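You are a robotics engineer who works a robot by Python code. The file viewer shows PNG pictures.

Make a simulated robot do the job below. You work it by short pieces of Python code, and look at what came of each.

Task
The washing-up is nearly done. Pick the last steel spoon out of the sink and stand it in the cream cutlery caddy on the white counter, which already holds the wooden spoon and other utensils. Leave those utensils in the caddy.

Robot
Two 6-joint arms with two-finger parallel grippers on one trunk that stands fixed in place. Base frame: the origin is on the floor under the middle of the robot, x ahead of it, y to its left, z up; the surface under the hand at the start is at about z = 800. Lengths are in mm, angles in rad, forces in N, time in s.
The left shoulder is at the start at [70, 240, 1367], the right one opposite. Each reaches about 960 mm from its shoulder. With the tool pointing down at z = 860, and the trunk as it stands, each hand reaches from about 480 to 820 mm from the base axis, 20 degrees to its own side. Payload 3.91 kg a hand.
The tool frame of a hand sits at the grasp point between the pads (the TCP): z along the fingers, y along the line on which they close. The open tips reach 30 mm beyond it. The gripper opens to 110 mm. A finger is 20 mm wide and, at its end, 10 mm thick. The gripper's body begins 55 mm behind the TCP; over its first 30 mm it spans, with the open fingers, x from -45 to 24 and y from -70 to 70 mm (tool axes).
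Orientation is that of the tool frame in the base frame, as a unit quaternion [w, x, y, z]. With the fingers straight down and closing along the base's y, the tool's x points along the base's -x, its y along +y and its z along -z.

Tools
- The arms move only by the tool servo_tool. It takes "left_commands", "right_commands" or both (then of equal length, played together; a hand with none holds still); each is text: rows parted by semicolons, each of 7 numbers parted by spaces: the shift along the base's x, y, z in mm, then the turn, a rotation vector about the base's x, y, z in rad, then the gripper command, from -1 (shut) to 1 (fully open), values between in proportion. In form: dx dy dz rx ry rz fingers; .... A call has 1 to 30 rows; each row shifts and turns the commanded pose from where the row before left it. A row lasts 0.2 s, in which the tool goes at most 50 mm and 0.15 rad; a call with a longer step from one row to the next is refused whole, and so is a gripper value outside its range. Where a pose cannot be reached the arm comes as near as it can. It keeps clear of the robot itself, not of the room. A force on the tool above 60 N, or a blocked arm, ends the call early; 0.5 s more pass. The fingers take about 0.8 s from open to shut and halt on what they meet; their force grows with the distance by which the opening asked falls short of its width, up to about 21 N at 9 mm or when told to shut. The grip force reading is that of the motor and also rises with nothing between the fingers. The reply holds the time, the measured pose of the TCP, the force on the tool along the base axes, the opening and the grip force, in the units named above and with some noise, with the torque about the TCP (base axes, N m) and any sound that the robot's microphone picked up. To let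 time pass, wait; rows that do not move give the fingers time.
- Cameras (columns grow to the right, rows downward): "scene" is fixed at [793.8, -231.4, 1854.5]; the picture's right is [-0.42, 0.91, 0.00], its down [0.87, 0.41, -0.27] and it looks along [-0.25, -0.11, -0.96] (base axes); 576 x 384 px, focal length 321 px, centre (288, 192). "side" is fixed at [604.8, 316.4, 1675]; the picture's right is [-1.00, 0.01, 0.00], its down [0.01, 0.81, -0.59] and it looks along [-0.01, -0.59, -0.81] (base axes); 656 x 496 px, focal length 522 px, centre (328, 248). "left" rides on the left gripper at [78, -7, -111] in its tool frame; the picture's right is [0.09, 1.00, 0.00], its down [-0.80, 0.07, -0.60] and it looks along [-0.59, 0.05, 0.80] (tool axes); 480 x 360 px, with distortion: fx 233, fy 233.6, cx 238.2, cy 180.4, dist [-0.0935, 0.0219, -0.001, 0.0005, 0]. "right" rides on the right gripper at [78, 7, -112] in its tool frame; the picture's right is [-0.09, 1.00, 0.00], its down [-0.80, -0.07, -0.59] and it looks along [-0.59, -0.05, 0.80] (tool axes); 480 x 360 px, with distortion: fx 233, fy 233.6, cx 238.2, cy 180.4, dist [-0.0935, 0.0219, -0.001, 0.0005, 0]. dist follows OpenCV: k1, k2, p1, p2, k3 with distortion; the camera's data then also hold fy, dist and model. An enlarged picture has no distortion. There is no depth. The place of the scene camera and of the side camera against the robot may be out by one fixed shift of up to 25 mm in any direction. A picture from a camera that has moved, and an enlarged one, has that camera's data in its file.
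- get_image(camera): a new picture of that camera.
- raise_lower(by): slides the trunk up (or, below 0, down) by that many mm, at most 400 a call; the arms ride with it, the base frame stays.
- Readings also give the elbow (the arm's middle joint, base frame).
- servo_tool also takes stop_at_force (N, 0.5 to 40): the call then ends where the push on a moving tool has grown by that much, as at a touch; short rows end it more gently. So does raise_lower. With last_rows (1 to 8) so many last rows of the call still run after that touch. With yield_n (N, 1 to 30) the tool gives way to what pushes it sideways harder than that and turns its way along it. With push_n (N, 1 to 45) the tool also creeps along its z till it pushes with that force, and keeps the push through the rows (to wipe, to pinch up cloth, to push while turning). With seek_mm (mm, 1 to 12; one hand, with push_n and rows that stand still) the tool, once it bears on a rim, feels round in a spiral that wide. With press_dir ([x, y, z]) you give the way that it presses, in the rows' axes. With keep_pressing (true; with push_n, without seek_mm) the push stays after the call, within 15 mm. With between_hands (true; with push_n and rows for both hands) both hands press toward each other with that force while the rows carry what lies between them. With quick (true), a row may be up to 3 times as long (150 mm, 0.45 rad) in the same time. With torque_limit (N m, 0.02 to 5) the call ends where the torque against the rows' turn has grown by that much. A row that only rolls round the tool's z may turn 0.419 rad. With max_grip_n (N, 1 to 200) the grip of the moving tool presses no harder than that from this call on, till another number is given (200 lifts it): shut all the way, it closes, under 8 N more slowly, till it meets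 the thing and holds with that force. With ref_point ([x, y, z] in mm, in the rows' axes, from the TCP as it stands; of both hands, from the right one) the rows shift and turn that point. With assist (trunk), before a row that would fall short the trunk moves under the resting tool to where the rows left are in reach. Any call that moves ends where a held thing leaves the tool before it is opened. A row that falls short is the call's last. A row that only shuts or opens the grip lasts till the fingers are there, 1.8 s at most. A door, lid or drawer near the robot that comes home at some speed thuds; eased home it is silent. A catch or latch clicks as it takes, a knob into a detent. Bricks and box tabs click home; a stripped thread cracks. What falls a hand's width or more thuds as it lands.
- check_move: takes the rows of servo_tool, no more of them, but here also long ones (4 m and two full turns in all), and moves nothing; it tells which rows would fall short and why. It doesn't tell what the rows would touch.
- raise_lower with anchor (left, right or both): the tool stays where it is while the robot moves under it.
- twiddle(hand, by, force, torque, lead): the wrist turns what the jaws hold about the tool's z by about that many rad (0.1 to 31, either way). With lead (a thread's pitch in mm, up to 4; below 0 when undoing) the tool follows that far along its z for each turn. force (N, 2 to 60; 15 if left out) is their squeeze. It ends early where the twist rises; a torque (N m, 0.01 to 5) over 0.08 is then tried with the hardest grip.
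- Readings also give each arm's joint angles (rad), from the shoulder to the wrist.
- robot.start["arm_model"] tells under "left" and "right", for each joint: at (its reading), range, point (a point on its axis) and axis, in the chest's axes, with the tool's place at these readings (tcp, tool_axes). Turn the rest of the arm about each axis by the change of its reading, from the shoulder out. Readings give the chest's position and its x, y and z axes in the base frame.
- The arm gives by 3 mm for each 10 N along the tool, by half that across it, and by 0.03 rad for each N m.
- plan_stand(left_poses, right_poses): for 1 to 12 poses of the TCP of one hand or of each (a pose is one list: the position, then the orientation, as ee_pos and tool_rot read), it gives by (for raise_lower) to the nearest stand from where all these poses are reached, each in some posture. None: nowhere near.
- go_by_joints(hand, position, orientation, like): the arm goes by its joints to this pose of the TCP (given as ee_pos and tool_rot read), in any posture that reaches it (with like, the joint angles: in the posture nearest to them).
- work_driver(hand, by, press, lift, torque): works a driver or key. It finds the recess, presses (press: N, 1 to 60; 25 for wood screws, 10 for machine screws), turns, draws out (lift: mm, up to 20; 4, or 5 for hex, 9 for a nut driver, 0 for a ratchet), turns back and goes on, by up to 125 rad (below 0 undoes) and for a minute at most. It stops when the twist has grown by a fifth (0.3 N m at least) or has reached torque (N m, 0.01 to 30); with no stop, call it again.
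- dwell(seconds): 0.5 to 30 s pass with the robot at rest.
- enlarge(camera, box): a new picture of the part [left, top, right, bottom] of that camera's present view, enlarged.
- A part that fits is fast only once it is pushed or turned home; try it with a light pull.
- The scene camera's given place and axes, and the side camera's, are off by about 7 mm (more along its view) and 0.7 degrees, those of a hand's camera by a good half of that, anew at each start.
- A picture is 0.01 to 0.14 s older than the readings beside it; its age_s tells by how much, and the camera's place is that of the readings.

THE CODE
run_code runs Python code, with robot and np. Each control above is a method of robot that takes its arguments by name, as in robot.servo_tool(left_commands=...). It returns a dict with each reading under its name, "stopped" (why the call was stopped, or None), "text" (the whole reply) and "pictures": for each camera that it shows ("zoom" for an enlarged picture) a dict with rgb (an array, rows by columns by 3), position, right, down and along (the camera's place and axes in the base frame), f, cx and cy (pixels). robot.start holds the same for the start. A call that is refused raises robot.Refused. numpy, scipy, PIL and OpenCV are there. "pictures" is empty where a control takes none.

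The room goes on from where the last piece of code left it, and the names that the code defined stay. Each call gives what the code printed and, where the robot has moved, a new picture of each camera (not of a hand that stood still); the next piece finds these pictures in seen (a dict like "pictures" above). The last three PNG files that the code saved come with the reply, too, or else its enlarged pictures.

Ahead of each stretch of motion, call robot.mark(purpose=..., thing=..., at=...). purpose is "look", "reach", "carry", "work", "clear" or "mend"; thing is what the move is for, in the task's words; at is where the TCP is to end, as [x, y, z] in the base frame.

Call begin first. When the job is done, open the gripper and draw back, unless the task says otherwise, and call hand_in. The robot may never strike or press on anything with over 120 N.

Request:
begin()

```text
The code runs in /workdir/runs/start0.
clock: 0.0
left_ee_pos: [725.0, 240.2, 980.7]
left_tool_rot: [-0.001, 0.001, 1.0, 0.0]
left_wrist_force: [0.6, 0.4, -0.5]
left_ft_torque: [-0.01, 0.03, 0.01]
left_opening: 110.0
left_grip_force: 0.0
left_joint angles: [0.775, 0.002, 0.0, 1.091, 0.002, -1.864, 0.0]
left_elbow: [370.2, 242.0, 1088.4]
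right_ee_pos: [421.7, -551.2, 1059.5]
right_tool_rot: [0.0, 0.0, 1.0, 0.0]
right_wrist_force: [-0.4, 0.0, 0.3]
right_ft_torque: [0.0, -0.03, -0.03]
right_opening: 110.1
right_grip_force: 0.1
right_joint angles: [-0.298, 1.548, 0.0, 1.909, 1.445, -1.297, 0.353]
right_elbow: [86.7, -650.1, 1353.2]
trunk travel left (down, up): [-862.0, 78.0]
chest position: [3.8, -1.9, 1365.7]
chest axes: [[1.0, 0.0002, -0.0029], [-0.0002, 1.0, 0.0016], [0.0029, -0.0016, 1.0]]
at 0 s; pictures: scene, right, left, side
```

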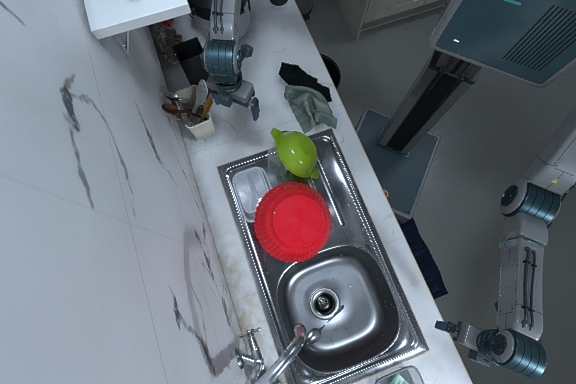

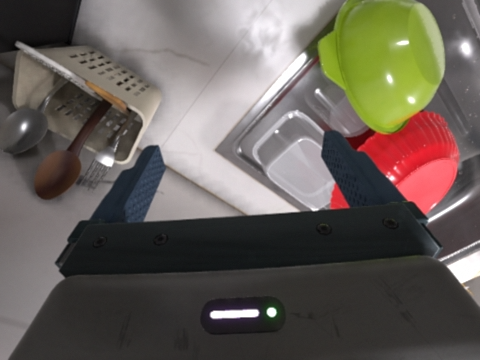

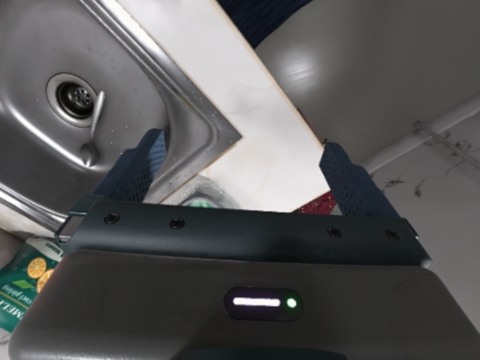

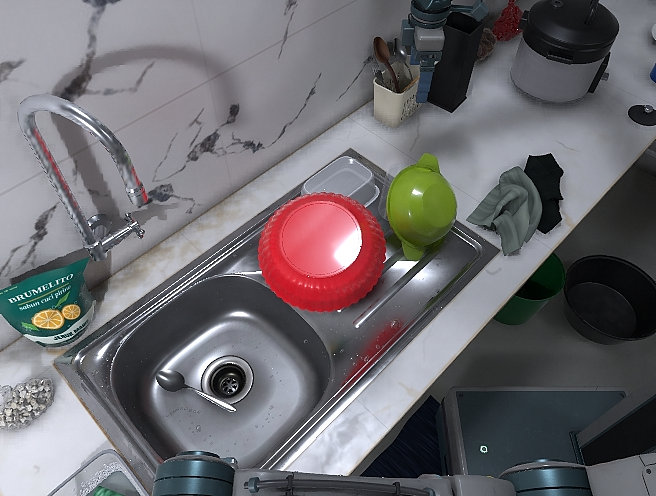

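```python
from PIL import Image
import json
S=robot.start
print(S.keys())
print(S['arm_model'])
for k,p in S['pictures'].items():
    print(k,{a:b for a,b in p.items() if a!='rgb'})
Z={}
def zoom(name,cam,box):
    r=robot.enlarge(camera=cam,box=box)
    p=r['pictures']['zoom']; Z[name]=p
    Image.fromarray(p['rgb']).save(name+'.png')
    print(name,p['rgb'].shape,{a:b for a,b in p.items() if a!='rgb'})
    return p
zoom('sp_side','side',[130,330,270,436]);
zoom('sp_scene','scene',[285,280,375,350]);
zoom('sp_left','left',[30,70,160,180]);
```

```text
dict_keys(['stopped', 'text', 'clock', 'left_ee_pos', 'left_tool_rot', 'left_wrist_force', 'left_ft_torque', 'left_opening', 'left_grip_force', 'left_joint angles', 'left_elbow', 'right_ee_pos', 'right_tool_rot', 'right_wrist_force', 'right_ft_torque', 'right_opening', 'right_grip_force', 'right_joint angles', 'right_elbow', 'trunk travel left (down, up)', 'chest position', 'chest axes', 'pictures', 'arm_model'])
{'left': {'at': [0.77493, 0.00105, 0.0, 1.0917, 0.00122, -1.86454, -0.00052], 'range': [[-1.15192, 2.96706], [-0.40143, 2.56563], [0.0, 0.0], [0.03491, 2.51327], [-2.86234, 2.86234], [-2.00713, 2.00713], [-3.00197, 3.00197]], 'point': [[66.0, 167.9, 0.6], [66.0, 242.1, 0.5], [152.3, 242.1, -87.1], [368.0, 242.1, -277.6], [484.0, 242.2, -262.8], [717.9, 242.5, -190.8], [718.2, 242.3, -245.8]], 'axis': [[0.0, -1.0, 0.0016], [0.7125, 0.0011, 0.7017], [0.0, 0.0, 0.0], [0.0007, -1.0, 0.0008], [-0.9557, -0.0009, -0.2942], [0.0004, -1.0, 0.0019], [-0.0048, 0.0019, 1.0]], 'slides': [False, False, False, False, False, False, False], 'tcp': [718.8, 242.1, -380.8], 'tool_axes': [[-1.0, 0.0001, -0.0048], [0.0001, 1.0, -0.0019], [0.0048, -0.0019, -1.0]]}, 'right': {'at': [-0.29793, 1.54846, 0.0, 1.90852, 1.44583, -1.29608, 0.35221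], 'range': [[-1.15192, 2.96706], [-0.40143, 2.56563], [0.0, 0.0], [0.03491, 2.51327], [-2.86234, 2.86234], [-2.00713, 2.00713], [-3.00197, 3.00197]], 'point': [[66.0, -163.7, 1.1], [66.0, -237.9, 1.3], [65.2, -360.8, -1.2], [82.5, -647.8, -12.7], [193.0, -628.5, -45.8], [414.5, -547.5, -111.4], [414.8, -547.7, -166.4]], 'axis': [[0.0, -1.0, 0.0016], [-0.9568, 0.0005, 0.2908], [0.0, 0.0, 0.0], [0.2907, -0.0208, 0.9566], [0.9049, 0.3309, -0.2678], [0.3448, -0.9387, 0.0051], [0.0052, -0.0035, -1.0]], 'slides': [False, False, False, False, False, False, False], 'tcp': [415.5, -548.2, -301.4], 'tool_axes': [[-1.0, 0.0001, -0.0052], [0.0001, 1.0, -0.0035], [0.0052, -0.0035, -1.0]]}}
scene {'position': array([ 793.8, -231.4, 1854.5]), 'right': array([-0.4209,  0.9071,  0.    ]), 'down': array([ 0.8726,  0.405 , -0.2731]), 'along': array([-0.2477, -0.1149, -0.962 ]), 'f': 320.7, 'cx': 288.0, 'cy': 192.0, 'age_s': 0.09}
right {'position': array([ 344.2, -545. , 1169.9]), 'right': array([ 8.690e-02,  9.962e-01, -8.000e-04]), 'down': array([ 0.801 , -0.0694,  0.5946]), 'along': array([ 0.5924, -0.0523, -0.8039]), 'f': 233.0, 'cx': 238.2, 'cy': 180.4, 'fy': 233.6, 'dist': array([-0.0935,  0.0219, -0.001 ,  0.0005,  0.    ]), 'model': 'radial', 'age_s': 0.086}
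left {'position': array([ 647.5,  232.2, 1092.7]), 'right': array([-0.0888,  0.996 ,  0.0014]), 'down': array([0.8013, 0.0706, 0.5942]), 'along': array([ 0.5917,  0.0538, -0.8043]), 'f': 233.0, 'cx': 238.2, 'cy': 180.4, 'fy': 233.6, 'dist': array([-0.0935,  0.0219, -0.001 ,  0.0005,  0.    ]), 'model': 'radial', 'age_s': 0.086}
side {'position': array([ 604.8,  316.4, 1675. ]), 'right': array([-0.9999,  0.011 ,  0.    ]), 'down': array([ 0.0089,  0.8073, -0.5901]), 'along': array([-0.0065, -0.5901, -0.8073]), 'f': 521.7, 'cx': 328.0, 'cy': 248.0, 'age_s': 0.089}
sp_side (496, 656, 3) {'position': array([ 604.8,  316.4, 1675. ]), 'right': array([-0.9999,  0.011 ,  0.    ]), 'down': array([ 0.0089,  0.8073, -0.5901]), 'along': array([-0.0065, -0.5901, -0.8073]), 'f': 2441.4, 'cx': 926.9, 'cy': -383.7, 'age_s': 0.089}
sp_scene (384, 576, 3) {'position': array([ 793.8, -231.4, 1854.5]), 'right': array([-0.4209,  0.9071,  0.    ]), 'down': array([ 0.8726,  0.405 , -0.2731]), 'along': array([-0.2477, -0.1149, -0.962 ]), 'f': 1759.2, 'cx': 57.6, 'cy': -482.7, 'age_s': 0.09}
sp_left (358, 480, 3) {'position': array([ 647.5,  232.2, 1092.7]), 'right': array([-0.0888,  0.996 ,  0.0014]), 'down': array([0.8013, 0.0706, 0.5942]), 'along': array([ 0.5917,  0.0538, -0.8043]), 'f': 699.7, 'cx': 699.0, 'cy': 358.9, 'age_s': 0.086}
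at 0 s; pictures: sp_side.png, sp_scene.png, sp_left.png
```

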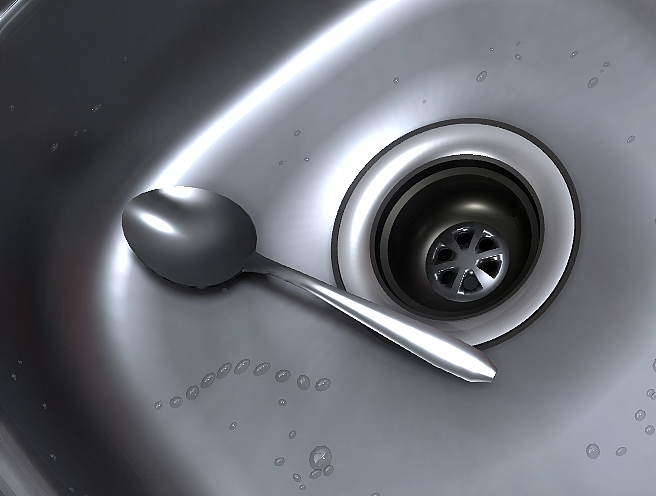

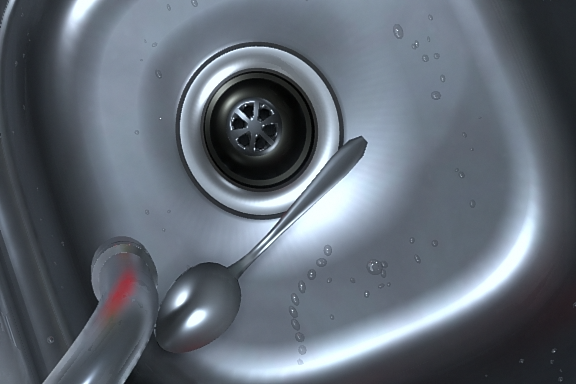

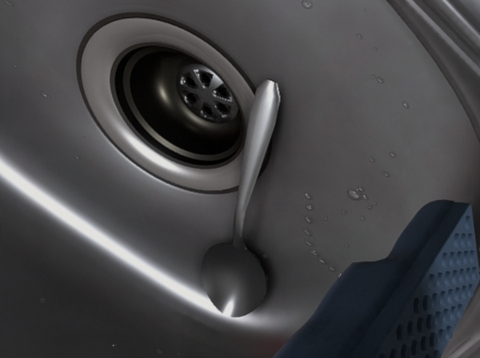

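```python
zoom('cd_side','side',[340,25,490,138]);
zoom('cd_scene','scene',[145,65,265,145]);
zoom('cd_right','right',[0,30,220,200]);
```

```text
cd_side (496, 656, 3) {'position': array([ 604.8,  316.4, 1675. ]), 'right': array([-0.9999,  0.011 ,  0.    ]), 'down': array([ 0.0089,  0.8073, -0.5901]), 'along': array([-0.0065, -0.5901, -0.8073]), 'f': 2281.7, 'cx': -52.5, 'cy': 976.2, 'age_s': 0.089}
cd_scene (384, 576, 3) {'position': array([ 793.8, -231.4, 1854.5]), 'right': array([-0.4209,  0.9071,  0.    ]), 'down': array([ 0.8726,  0.405 , -0.2731]), 'along': array([-0.2477, -0.1149, -0.962 ]), 'f': 1539.3, 'cx': 686.4, 'cy': 609.6, 'age_s': 0.09}
cd_right (358, 480, 3) {'position': array([ 344.2, -545. , 1169.9]), 'right': array([ 8.690e-02,  9.962e-01, -8.000e-04]), 'down': array([ 0.801 , -0.0694,  0.5946]), 'along': array([ 0.5924, -0.0523, -0.8039]), 'f': 445.8, 'cx': 509.9, 'cy': 316.9, 'age_s': 0.086}
at 0 s; pictures: cd_side.png, cd_scene.png, cd_right.png
```

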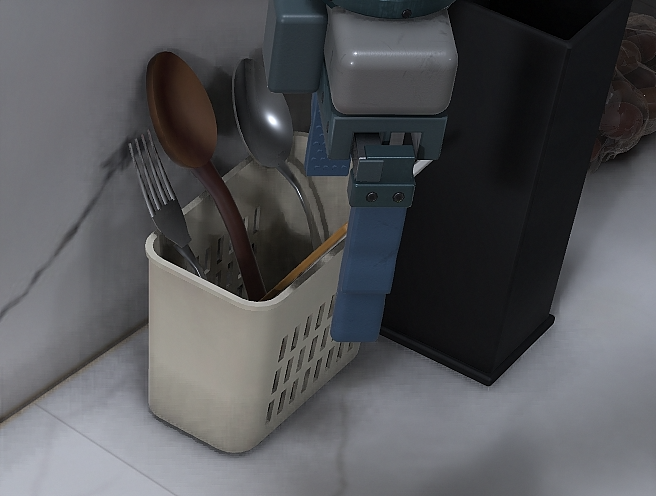

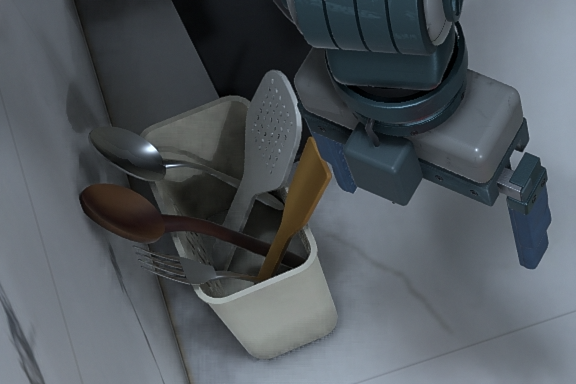

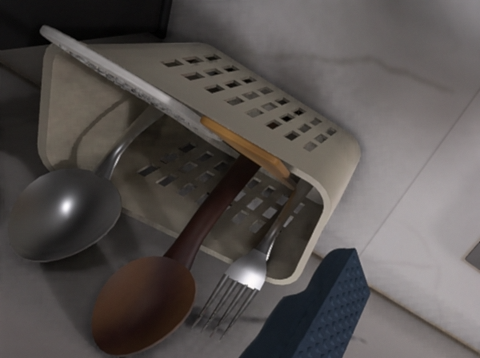

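```python
import cv2
np.set_printoptions(precision=1,suppress=True)
def ray(p,u,v):
    if 'dist' in p and p['dist'] is not None:
        K=np.array([[p['f'],0,p['cx']],[0,p.get('fy',p['f']),p['cy']],[0,0,1]])
        x,y=cv2.undistortPoints(np.array([[[u,v]]],float),K,np.array(p['dist'])).ravel()
    else:
        x=(u-p['cx'])/p['f']; y=(v-p['cy'])/p['f']
    d=np.array(p['along'])+x*np.array(p['right'])+y*np.array(p['down'])
    return np.array(p['position'],float),d/np.linalg.norm(d)
def tri(*obs):
    A=np.zeros((3,3));b=np.zeros(3);R=[]
    for p,u,v in obs:
        o,d=ray(p,u,v);M=np.eye(3)-np.outer(d,d);A+=M;b+=M@o;R.append((o,M))
    X=np.linalg.solve(A,b)
    return X,np.array([np.linalg.norm(M@(X-o)) for o,M in R])
def atz(p,u,v,z):
    o,d=ray(p,u,v);return o+d*(z-o[2])/d[2]
def proj(p,X):
    q=np.array(X,float)-p['position'];z=q@p['along'];x=q@p['right']/z;y=q@p['down']/z
    if 'dist' in p and p['dist'] is not None:
        k1,k2,p1,p2,k3=p['dist'];r2=x*x+y*y;f=1+k1*r2+k2*r2*r2+k3*r2**3
        x,y=x*f+2*p1*x*y+p2*(r2+2*x*x),y*f+p1*(r2+2*y*y)+2*p2*x*y
    return np.array([p['cx']+p['f']*x,p['cy']+p.get('fy',p['f'])*y])
P=S['pictures']
print('handle end',tri((Z['sp_side'],495,376),(Z['sp_scene'],365,140),(Z['sp_left'],272,81)))
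print(tri((Z['sp_side'],495,376),(Z['sp_scene'],365,140)))
print('bowl tip',tri((Z['sp_side'],123,215),(Z['sp_scene'],164,346),(Z['sp_left'],229,316)))
print('neck',tri((Z['sp_side'],256,262),(Z['sp_scene'],235,271),(Z['sp_left'],238,240)))
print('drain ctr',tri((Z['sp_side'],467,259),(Z['sp_scene'],254,126),(Z['sp_left'],205,92)))
print('drop',tri((Z['sp_side'],320,457),(Z['sp_scene'],375,268),(Z['sp_left'],354,194)))
print('drop2',tri((Z['sp_side'],323,384),(Z['sp_scene'],328,250),(Z['sp_left'],308,196)))
print('drop3',tri((Z['sp_side'],592,451),(Z['sp_scene'],436,95)))
print('drop4',tri((Z['sp_side'],177,402),(Z['sp_scene'],301,350)))
print('caddy rim front near',tri((Z['cd_side'],256,307),(Z['cd_scene'],313,256),(Z['cd_right'],325,188)))
print('caddy rim front wall',tri((Z['cd_side'],148,246),(Z['cd_scene'],210,302),(Z['cd_right'],293,283)))
print('caddy rim far wall',tri((Z['cd_side'],298,133),(Z['cd_scene'],142,133),(Z['cd_right'],43,158)))
print('caddy rim far near',tri((Z['cd_scene'],238,96),(Z['cd_right'],48,42)))
print('wood spoon tip',tri((Z['cd_side'],160,53),(Z['cd_scene'],80,197),(Z['cd_right'],106,348)))
print('steel spoon tip',tri((Z['cd_side'],243,59),(Z['cd_scene'],90,134),(Z['cd_right'],15,252)))
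print('fork tip',tri((Z['cd_side'],140,136),(Z['cd_scene'],136,256),(Z['cd_right'],208,331)))
print('spatula tip',tri((Z['cd_scene'],275,70),(Z['cd_right'],42,30)))
print('orange tip',tri((Z['cd_scene'],312,138),(Z['cd_right'],202,118)),tri((Z['cd_scene'],331,176),(Z['cd_right'],287,170)))
print('sink corners',tri((P['side'],499,250),(P['scene'],332,129)),tri((P['side'],351,149),(P['scene'],218,167),(P['right'],215,150)),tri((P['scene'],428,349),(P['left'],243,137)))
for k in ['side','scene']:
    Image.fromarray(P[k]['rgb']).resize((P[k]['rgb'].shape[1]*2,P[k]['rgb'].shape[0]*2),Image.LANCZOS).save(k+'2.png')
```

```text
handle end (array([782.5, -21.9, 657.6]), array([11. ,  3.2, 10. ]))
(array([779.2, -24.7, 682.3]), array([1., 1.]))
bowl tip (array([947.3, -90. , 670.5]), array([10.3,  3.8, 10.7]))
neck (array([888.1, -68.3, 666.7]), array([11.8,  3. , 10.4]))
drain ctr (array([805. , -86.4, 623.3]), array([11.2,  3.7,  9.5]))
drop (array([850.3,  12.8, 660.8]), array([11.8,  2.8, 11.3]))
drop2 (array([853.7, -17.9, 660.2]), array([11.6,  3.4, 11.4]))
drop3 (array([736.2,   6.1, 683. ]), array([0., 0.]))
drop4 (array([907.6, -14.9, 683.9]), array([1.2, 1.2]))
caddy rim front near (array([ 431.9, -671. ,  914.4]), array([1.5, 7.2, 8.6]))
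caddy rim front wall (array([ 490.6, -713.3,  920.2]), array([ 4.9,  8.6, 10.1]))
caddy rim far wall (array([ 397.3, -828.9,  910.9]), array([4.6, 5.1, 7.9]))
caddy rim far near (array([ 344. , -786.3,  905.8]), array([5.1, 5.1]))
wood spoon tip (array([ 484.2, -793.1,  983.4]), array([5.2, 6.4, 9. ]))
steel spoon tip (array([ 433.1, -829.7,  957.5]), array([3.9, 5.1, 7.5]))
fork tip (array([ 495.9, -753.2,  959.6]), array([5.6, 7.4, 9.6]))
spatula tip (array([ 339. , -745. ,  952.8]), array([6., 6.]))
orange tip (array([ 377.5, -690.8,  962.3]), array([6.8, 6.8])) (array([ 401.1, -658.6,  973. ]), array([8.5, 8.5]))
sink corners (array([ 243.7, -312.1,  803.7]), array([1.4, 1.4])) (array([ 542.1, -608.8,  808.8]), array([2.4, 6.1, 5.3])) (array([794.1, 247.3, 776.4]), array([7.8, 7.8]))
at 0 s; pictures: side2.png, scene2.png
```

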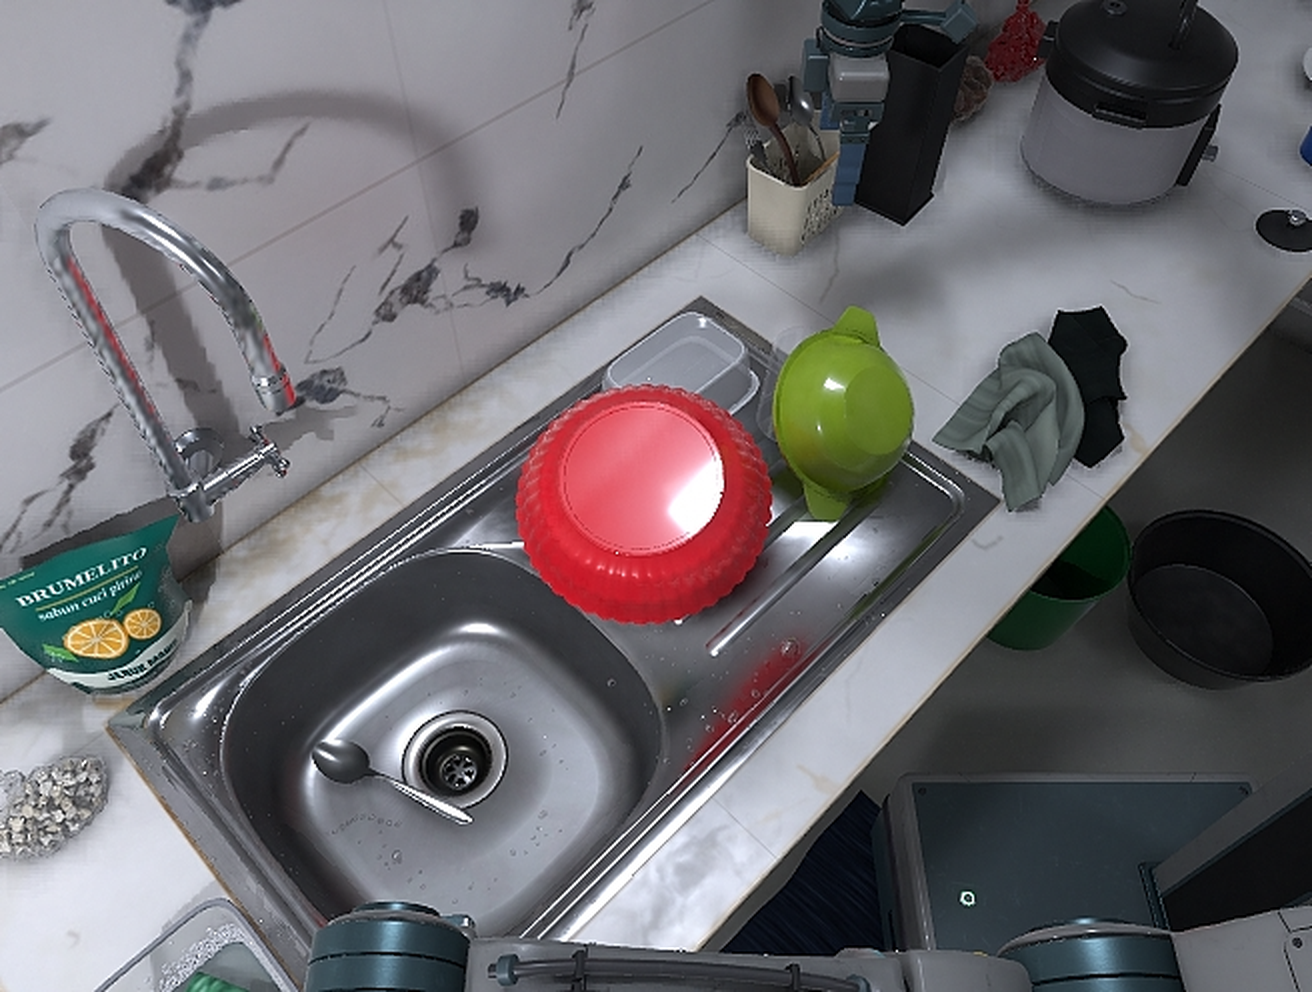

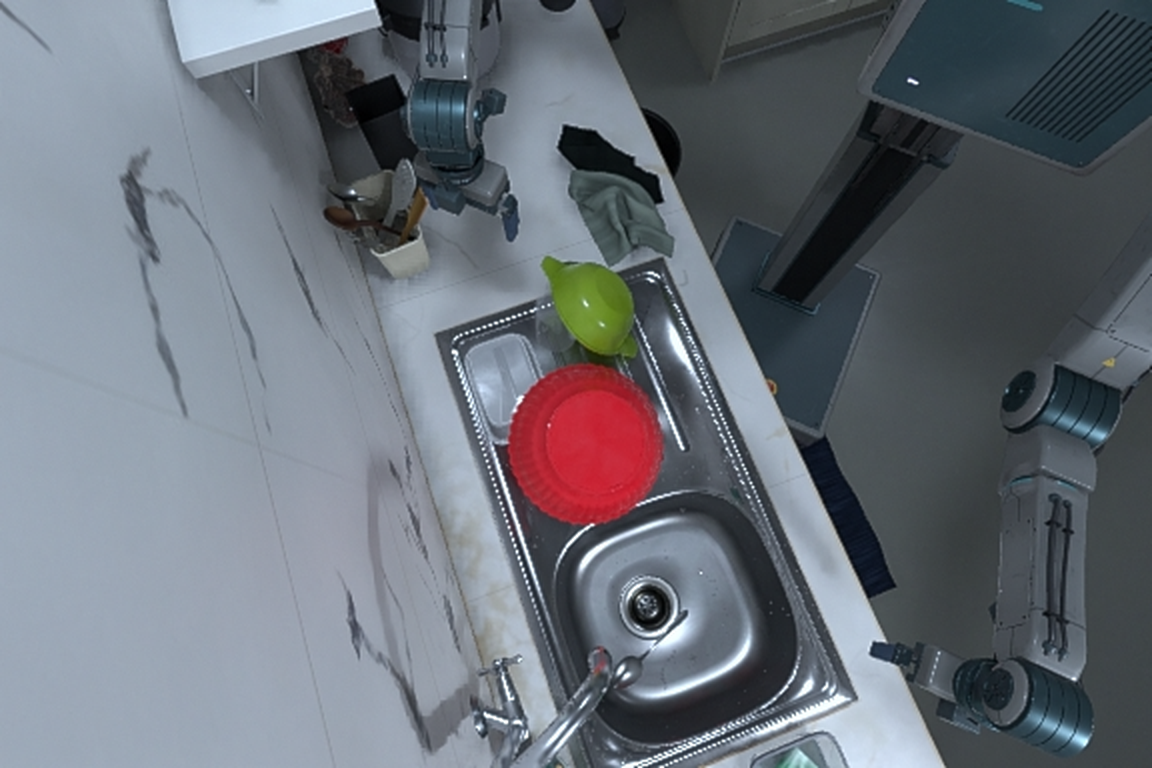

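```python
def zoom2(name,cam,box,s=2,gamma=0.75):
    r=robot.enlarge(camera=cam,box=box)
    p=r['pictures']['zoom']; Z[name]=p
    im=(255*(p['rgb']/255.)**gamma).astype(np.uint8)
    Image.fromarray(im).resize((im.shape[1]*s,im.shape[0]*s),Image.LANCZOS).save(name+'.png')
    q=dict(p); q['f']=p['f']*s; q['cx']=p['cx']*s; q['cy']=p['cy']*s; q['rgb']=np.array(Image.open(name+'.png'))
    if 'fy' in q: q['fy']=p['fy']*s
    Z[name]=q
    return q
zoom2('c_scene','scene',[150,76,246,140]);
zoom2('c_side','side',[345,32,475,130]);
zoom2('c_right','right',[0,35,200,205]);
```

```text
at 0 s; pictures: c_scene.png, c_side.png, c_right.png
```

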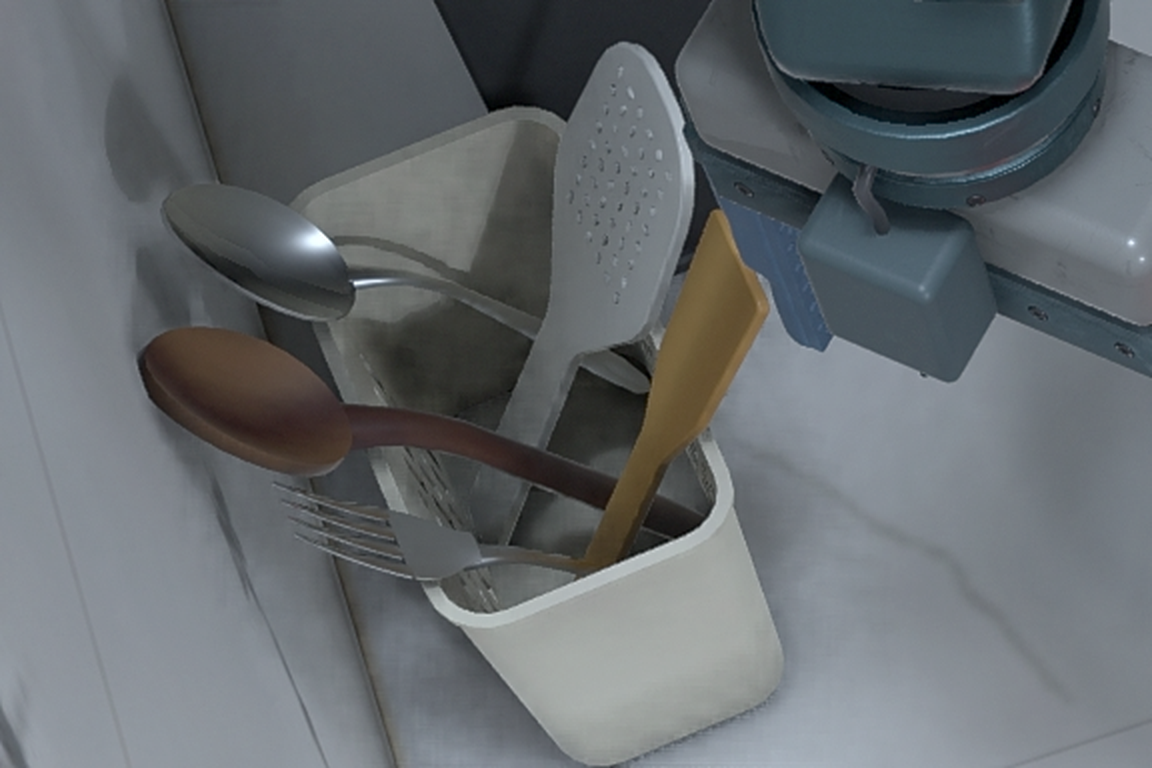

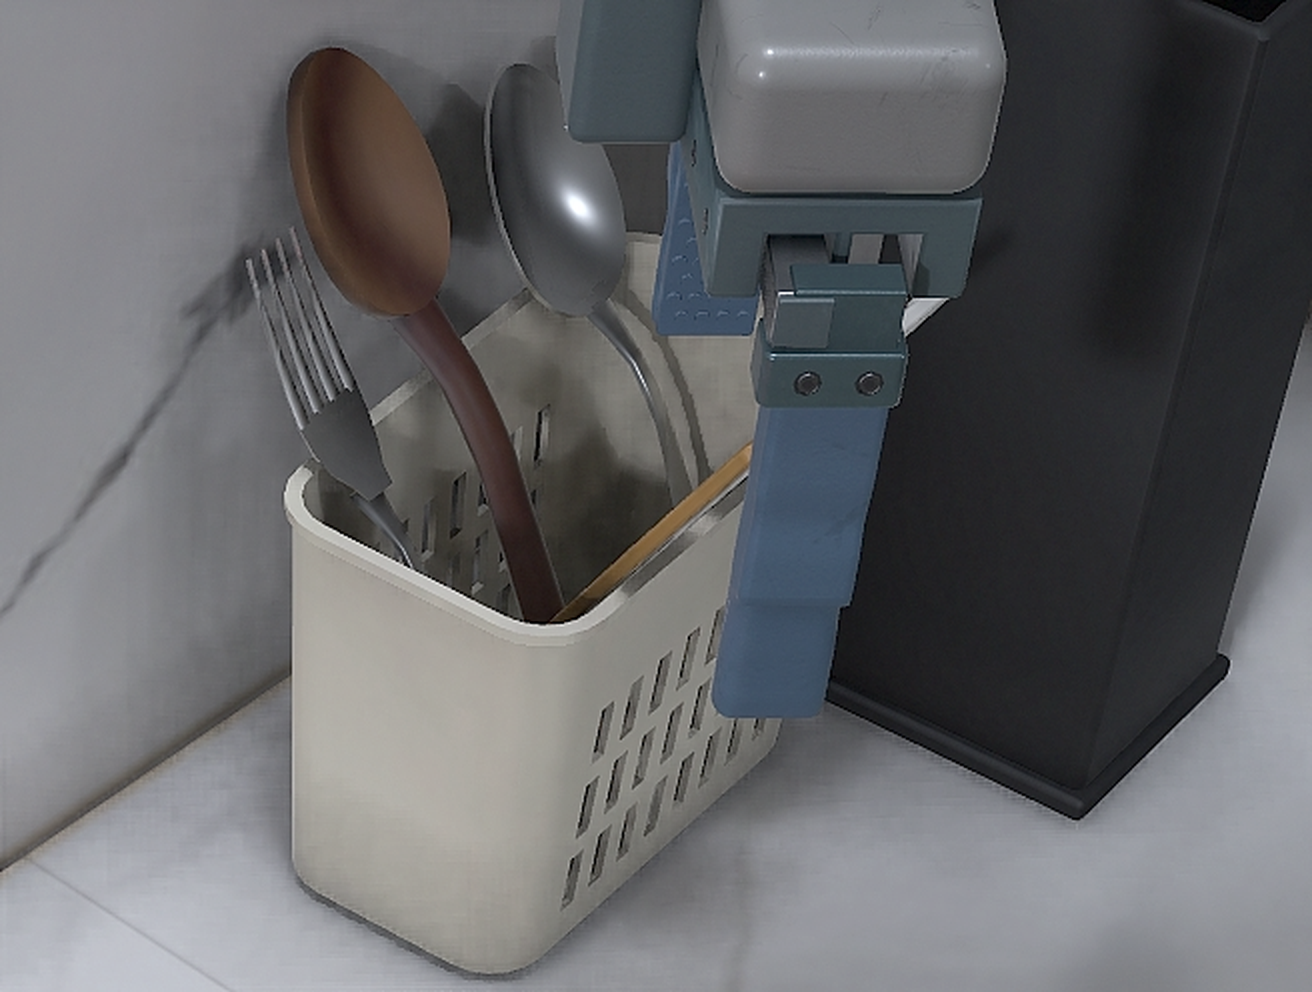

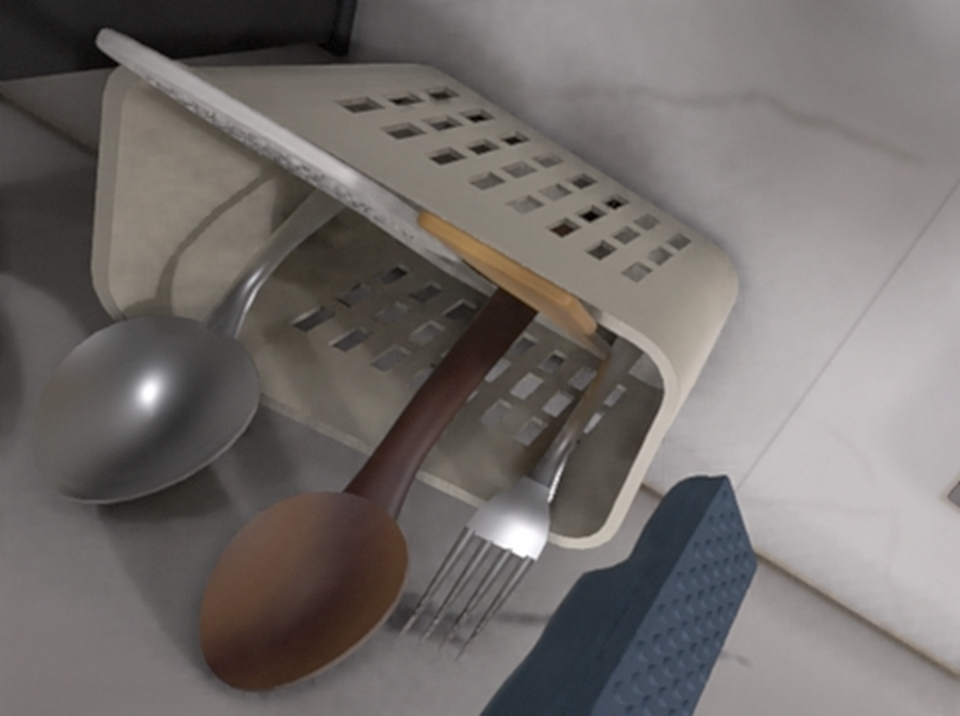

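```python
zoom2('f_scene','scene',[400,305,496,369]);
zoom2('fr_scene','scene',[190,65,286,129]);
zoom2('tap_scene','scene',[222,310,333,384]);
```

```text
at 0 s; pictures: f_scene.png, fr_scene.png, tap_scene.png
```

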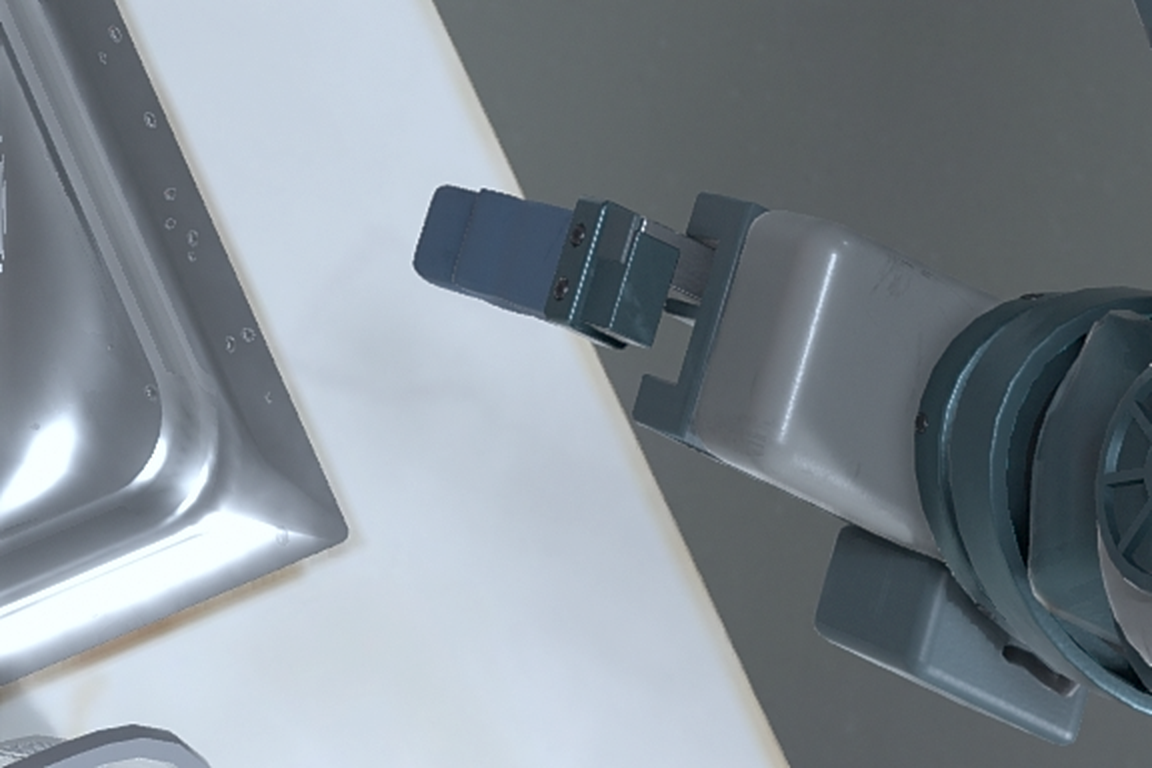

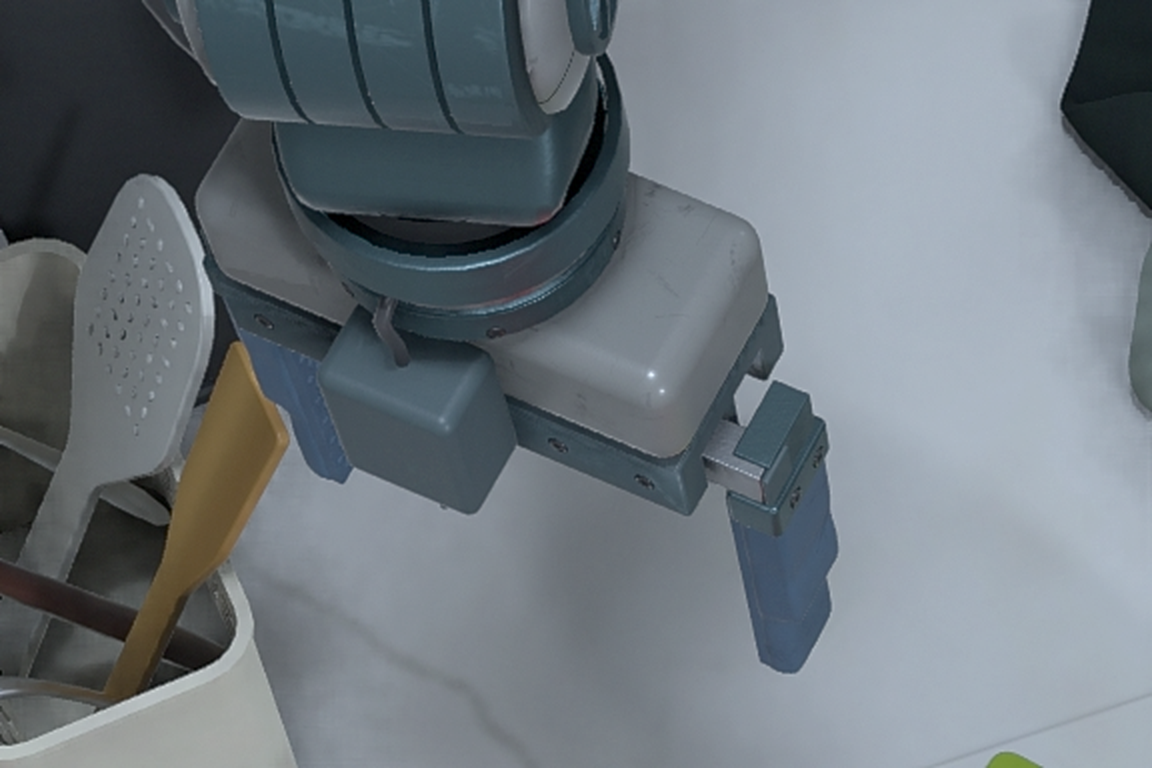

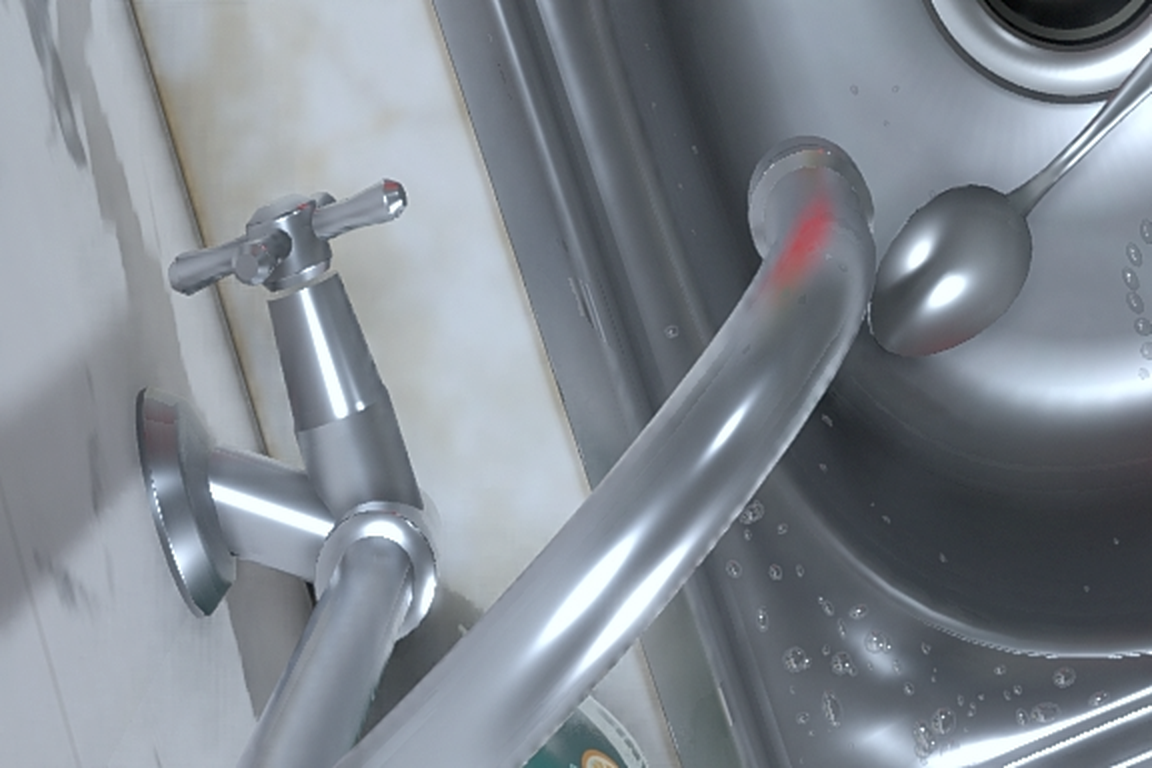

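```python
from scipy.optimize import least_squares
from scipy.spatial.transform import Rotation as Rot
for k in P: Z['P'+k]=P[k]
def camof(n):
    for c in ['scene','side','left','right']:
        if c in n: return c
CAMS=['scene','side','left','right']
feat={
'hend':[('sp_side',495,376),('sp_scene',365,140),('sp_left',272,81)],
'btip':[('sp_side',123,215),('sp_scene',164,346),('sp_left',229,316)],
'neck':[('sp_side',256,262),('sp_scene',235,271),('sp_left',238,240)],
'drain':[('sp_side',467,259),('sp_scene',254,126),('sp_left',205,92)],
'd1':[('sp_side',320,457),('sp_scene',375,268),('sp_left',354,194)],
'd2':[('sp_side',323,384),('sp_scene',328,250),('sp_left',308,196)],
'd3':[('sp_side',592,451),('sp_scene',436,95)],
'd4':[('sp_side',177,402),('sp_scene',301,350)],
'sc1':[('Pside',499,250),('Pscene',332,129)],
'sc2':[('Pside',350.5,148.5),('Pscene',218,166.5),('Pright',215,150)],
'sc3':[('f_scene',349,538),('Pleft',243,137)],
'fork1':[('c_scene',295,535),('c_side',249,261),('c_right',402,634)],
'fork4':[('c_scene',274,484),('c_side',294,229),('c_right',457,659)],
'wneck':[('c_scene',350,425),('c_side',418,312),('c_right',374,503)],
'sneck':[('c_scene',354,284),('c_side',600,310),('c_right',223,330)],
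'or1':[('c_scene',718,210),('c_right',421,214)],
'or2':[('c_scene',768,305),('c_right',578,300)],
'wall1':[('c_side',33,857),('Pscene',189.5,152.5)],
}
known=[(np.array([725,175.2,950.7]),('f_scene',425,228)),
(np.array([421.7,-486.2,1029.5]),('c_side',768,716)),
(np.array([421.7,-606.2,1029.5]),('c_side',707,334)),
(np.array([431.7,-486.2,1029.5]),('fr_scene',795,673)),
(np.array([431.7,-606.2,1029.5]),('fr_scene',342,484)),
(np.array([411.7,-606.2,1029.5]),('c_right',727,476)),
(np.array([431.7,-606.2,1029.5]),('c_right',758,560)),
(np.array([715,185.2,950.7]),('sp_left',470,204)),
]
def adj(p,c6):
    q=dict(p);R=Rot.from_rotvec(c6[3:]).as_matrix()
    q['position']=np.array(p['position'])+c6[:3]
    for a in ['right','down','along']: q[a]=R@np.array(p[a])
    return q
names=list(feat)
X0=np.array([tri(*[(Z[n],u,v) for n,u,v in feat[k]])[0] for k in names])
def res(x,verbose=False):
    C={c:x[6*i:6*i+6] for i,c in enumerate(CAMS)};X=x[24:].reshape(-1,3);r=[]
    for c in CAMS:
        fx=c in('scene','side')
        r+=list(C[c][:3]/(12 if fx else 3))+list(C[c][3:]/(0.012 if fx else 0.006))
    def ob(Xp,n,u,v,s0,k):
        p=adj(Z[n],C[camof(n)]);o,d=ray(p,u,v);w=Xp-o;e=w-d*(w@d)
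        s=np.hypot(s0,np.linalg.norm(w)/p['f']*1.0)
        if verbose: print(k,n,e,round(s,1))
        return list(e/s)
    for k,Xp in zip(names,X):
        for n,u,v in feat[k]: r+=ob(Xp,n,u,v,0.8,k)
    for Xp,(n,u,v) in known: r+=ob(Xp,n,u,v,1.5,'known')
    return np.array(r)
sol=least_squares(res,np.r_[np.zeros(24),X0.ravel()],loss='soft_l1',x_scale='jac')
res(sol.x,True)
CAL={c:sol.x[6*i:6*i+6] for i,c in enumerate(CAMS)}
for c in CAMS: print(c,CAL[c][:3],np.degrees(CAL[c][3:]))
for k,Xp in zip(names,sol.x[24:].reshape(-1,3)): print(k,Xp)
```

```text
hend sp_side [0.6 0.  0.1] 0.9
hend sp_scene [-0.3 -0.  -0. ] 1.1
hend sp_left [-0.4 -0.  -0.1] 1.1
btip sp_side [-0.7 -1.   0.2] 0.9
btip sp_scene [1.1 0.7 0.2] 1.0
btip sp_left [-0.2  0.4 -0.4] 1.2
neck sp_side [ 0.1  0.5 -0.2] 0.9
neck sp_scene [-0.7 -0.6 -0.1] 1.0
neck sp_left [ 0.6 -0.   0.4] 1.1
drain sp_side [-0.3  0.1 -0.1] 0.9
drain sp_scene [-0.1 -0.2 -0. ] 1.1
drain sp_left [0.6 0.  0.2] 1.1
d1 sp_side [ 0.1  0.2 -0. ] 0.9
d1 sp_scene [-0.3 -0.2 -0.1] 1.1
d1 sp_left [ 0.2 -0.1  0.1] 1.1
d2 sp_side [0.2 0.1 0. ] 0.9
d2 sp_scene [0.3 0.2 0. ] 1.1
d2 sp_left [-0.7 -0.5 -0.1] 1.1
d3 sp_side [-0.2 -0.1 -0. ] 0.9
d3 sp_scene [0.3 0.1 0. ] 1.1
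d4 sp_side [0.1 0.1 0. ] 0.9
d4 sp_scene [-0.2 -0.1 -0. ] 1.1
sc1 Pside [-0.1 -0.   0.1] 2.3
sc1 Pscene [ 0.3  0.1 -0.2] 3.8
sc2 Pside [-0.6 -0.3  0.3] 2.6
sc2 Pscene [ 2.1 -0.8 -0.2] 3.7
sc2 Pright [-0.2  0.4 -0.1] 2.0
sc3 f_scene [0. 0. 0.] 0.9
sc3 Pleft [-0.1 -0.1 -0.1] 1.6
fork1 c_scene [ 0.5 -7.1  4. ] 0.8
fork1 c_side [-3.1  0.2  0.1] 0.8
fork1 c_right [ 1.4  3.5 -2.4] 0.9
fork4 c_scene [-0.6  6.5 -3.7] 0.8
fork4 c_side [ 2.6 -0.2 -0.2] 0.8
fork4 c_right [-1.  -4.3  3.1] 0.9
wneck c_scene [ 0.2 -0.2  0. ] 0.9
wneck c_side [-0.2 -0.1  0.2] 0.8
wneck c_right [ 0.1  0.3 -0.2] 0.9
sneck c_scene [-0.7 -0.1  0.4] 0.9
sneck c_side [ 0.8 -0.  -0.2] 0.8
sneck c_right [-0.1  0.2 -0.2] 0.9
or1 c_scene [ 0.   0.1 -0.1] 0.8
or1 c_right [-0.  -0.1  0.1] 0.8
or2 c_scene [ 0.   0.6 -0.3] 0.8
or2 c_right [-0.  -0.6  0.3] 0.8
wall1 c_side [-0.2 -0.   0.1] 0.8
wall1 Pscene [ 8.3  0.5 -2.2] 3.8
known f_scene [-0.4  0.1  0.1] 1.5
known c_side [-0.3 -0.1  0.2] 1.5
known c_side [-0.   0.1 -0.2] 1.5
known fr_scene [ 0.8 -1.  -0. ] 1.5
known fr_scene [ 0.1  0.  -0.1] 1.5
known c_right [-0.9  0.1 -0.5] 1.5
known c_right [ 0.9 -0.1  0.6] 1.5
known sp_left [-0.1 -0.  -0. ] 1.5
scene [-2.7 14.4 -3.7] [-0.  -0.2  0. ]
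side [ 2.2 13.7  4.9] [0.3 0.3 0.5]
left [-0.1 -2.6  0.4] [-0.3 -0.   0.1]
right [ 0.  -1.9 -0.4] [0.3 0.  0.1]
hend [780.9  -9.2 670.3]
btip [944.3 -76.5 680. ]
neck [885.4 -55.  677.6]
drain [803.4 -72.5 636.8]
d1 [848.1  24.6 671.1]
d2 [851.3  -5.5 671. ]
d3 [737.3  21.7 670.5]
d4 [910.9   1.4 669.4]
sc1 [ 246.9 -298.   805. ]
sc2 [ 545.  -604.1  799.1]
sc3 [791.3 248.3 794.2]
fork1 [ 499.2 -754.7  945.8]
fork4 [ 496.9 -736.8  966.2]
wneck [ 460.8 -757.5  930.6]
sneck [ 412.8 -792.7  906.7]
or1 [ 377.7 -681.5  964.4]
or2 [ 397.8 -654.7  966.2]
wall1 [ 548.1 -717.3  800.7]
at 0 s; pictures: none, as the robot has not moved
```

```python
feat['fork1']=[('c_scene',295,535),('c_side',249,261),('c_right',457,659)]
feat['fork4']=[('c_scene',274,484),('c_side',294,229),('c_right',402,634)]
sol=least_squares(res,sol.x,loss='soft_l1',x_scale='jac')
print(sol.cost)
CAL={c:sol.x[6*i:6*i+6] for i,c in enumerate(CAMS)}
for c in CAMS: print(c,CAL[c][:3],np.degrees(CAL[c][3:]))
F=dict(zip(names,sol.x[24:].reshape(-1,3)))
for k in F: print(k,F[k])
def A(n): return adj(Z[n],CAL[camof(n)])
def T(*obs): return tri(*[(A(n),u,v) for n,u,v in obs])
print('rim near front',T(('c_scene',729,515),('c_side',550,640),('c_right',672,358)))
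print('rim near wall',T(('c_scene',452,620),('c_side',286,500),('c_right',597,545)))
print('rim far wall',T(('c_scene',293,200),('c_side',630,234),('c_right',97,300)))
print('rim far front',T(('c_scene',535,107),('c_right',110,72)))
print('wood tip',T(('c_scene',140,362),('c_side',325,48),('c_right',225,682)))
print('steel tip',T(('c_scene',163,205),('c_side',512,65),('c_right',48,488)))
print('white tip',T(('c_scene',627,42),('c_right',99,36)))
print('spout',T(('tap_scene',811,205),('Pside',141,200)))
print('tap knob',T(('tap_scene',290,235),('Pside',135,226)))
print('tap base',T(('tap_scene',375,560),('Pside',94,245)))
print('red top',T(('Pscene',300,221),('Pside',321,239)))
print('green top',T(('Pscene',299,152),('Pside',429,208)))
print('green handle',T(('Pscene',274,130),('Pside',428,154)))
for n,u,v in [('c_side',1078,818),('c_side',1228,668),('c_side',830,697),('c_side',0,872),('c_side',288,672),('Pside',120,275),('Pscene',228,290),('c_scene',398,760),('c_scene',165,5),('c_side',495,978),('c_side',295,880),('c_scene',590,768),('c_scene',782,680),('c_right',430,66),('c_right',738,275),('c_right',345,55),('Pside',352,475),('Pside',655,140)]:
    print(n,u,v,atz(A(n),u,v,798))
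zoom2('sh_scene','scene',[70,0,250,120]);zoom2('k_side','side',[400,0,560,120]);
```

```text
10.76013767910623
scene [-1.9 15.2 -3.6] [-0.1 -0.2  0. ]
side [ 1.3 13.3  5. ] [0.3 0.3 0.5]
left [-0.1 -2.6  0.4] [-0.3 -0.   0.1]
right [-0.2 -1.4  0. ] [0.2 0.  0.1]
hend [780.8  -9.2 670.3]
btip [944.2 -76.4 680.1]
neck [885.3 -54.9 677.7]
drain [803.3 -72.4 636.8]
d1 [847.9  24.6 671.2]
d2 [851.2  -5.5 671. ]
d3 [737.2  21.7 670.5]
d4 [910.7   1.4 669.5]
sc1 [ 246.8 -298.2  804.8]
sc2 [ 545.1 -604.4  798.7]
sc3 [791.2 248.2 794.4]
fork1 [ 503.5 -739.8  955.6]
fork4 [ 492.8 -752.2  955.5]
wneck [ 460.8 -758.3  930. ]
sneck [ 412.6 -793.9  905.8]
or1 [ 377.5 -682.2  963.7]
or2 [ 397.7 -655.2  965.7]
wall1 [ 548.2 -717.9  800. ]
rim near front (array([ 433.4, -664.1,  907.6]), array([0.6, 1.7, 1.2]))
rim near wall (array([ 493.4, -712.3,  910.5]), array([2.3, 0.3, 2.5]))
rim far wall (array([ 400.8, -819.7,  910.3]), array([1.3, 2. , 1. ]))
rim far front (array([ 348.1, -769.5,  918.1]), array([1.2, 1.2]))
wood tip (array([ 486.2, -784.6,  981.6]), array([0.5, 0.4, 0.5]))
steel tip (array([ 435.8, -819.7,  956.4]), array([1.3, 1.5, 0.4]))
white tip (array([ 341.1, -730.9,  960.4]), array([0.2, 0.2]))
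spout (array([ 867.2, -154.7, 1123.4]), array([1.7, 1.7]))
tap knob (array([ 950.5, -255.3,  937. ]), array([0.2, 0.2]))
tap base (array([1005.3, -202.6,  950.8]), array([0.2, 0.2]))
red top (array([ 614.7, -260.6,  891.5]), array([0.4, 0.4]))
green top (array([ 396.6, -361.3,  862.1]), array([2.9, 2.9]))
green handle (array([ 393.7, -452.9,  928.1]), array([2.6, 2.6]))
c_side 1078 818 [ 281.7 -736.3  798. ]
c_side 1228 668 [ 234.1 -796.   798. ]
c_side 830 697 [ 339.5 -783.8  798. ]
c_side 0 872 [ 556.7 -714.4  798. ]
c_side 288 672 [ 480.  -793.2  798. ]
Pside 120 275 [1017.8 -239.7  798. ]
Pscene 228 290 [ 893.3 -379.5  798. ]
c_scene 398 760 [ 504.2 -766.2  798. ]
c_scene 165 5 [ 308.7 -964.   798. ]
c_side 495 978 [ 434.9 -675.5  798. ]
c_side 295 880 [ 482.5 -711.7  798. ]
c_scene 590 768 [ 482.3 -713.   798. ]
c_scene 782 680 [ 432.9 -674.8  798. ]
c_right 430 66 [ 357.3 -763.4  798. ]
c_right 738 275 [ 437.6 -674.8  798. ]
c_right 345 55 [ 351.6 -791.7  798. ]
Pside 352 475 [563.2 137.  798. ]
Pside 655 140 [-205.6 -637.4  798. ]
at 0 s; pictures: sh_scene.png, k_side.png
```

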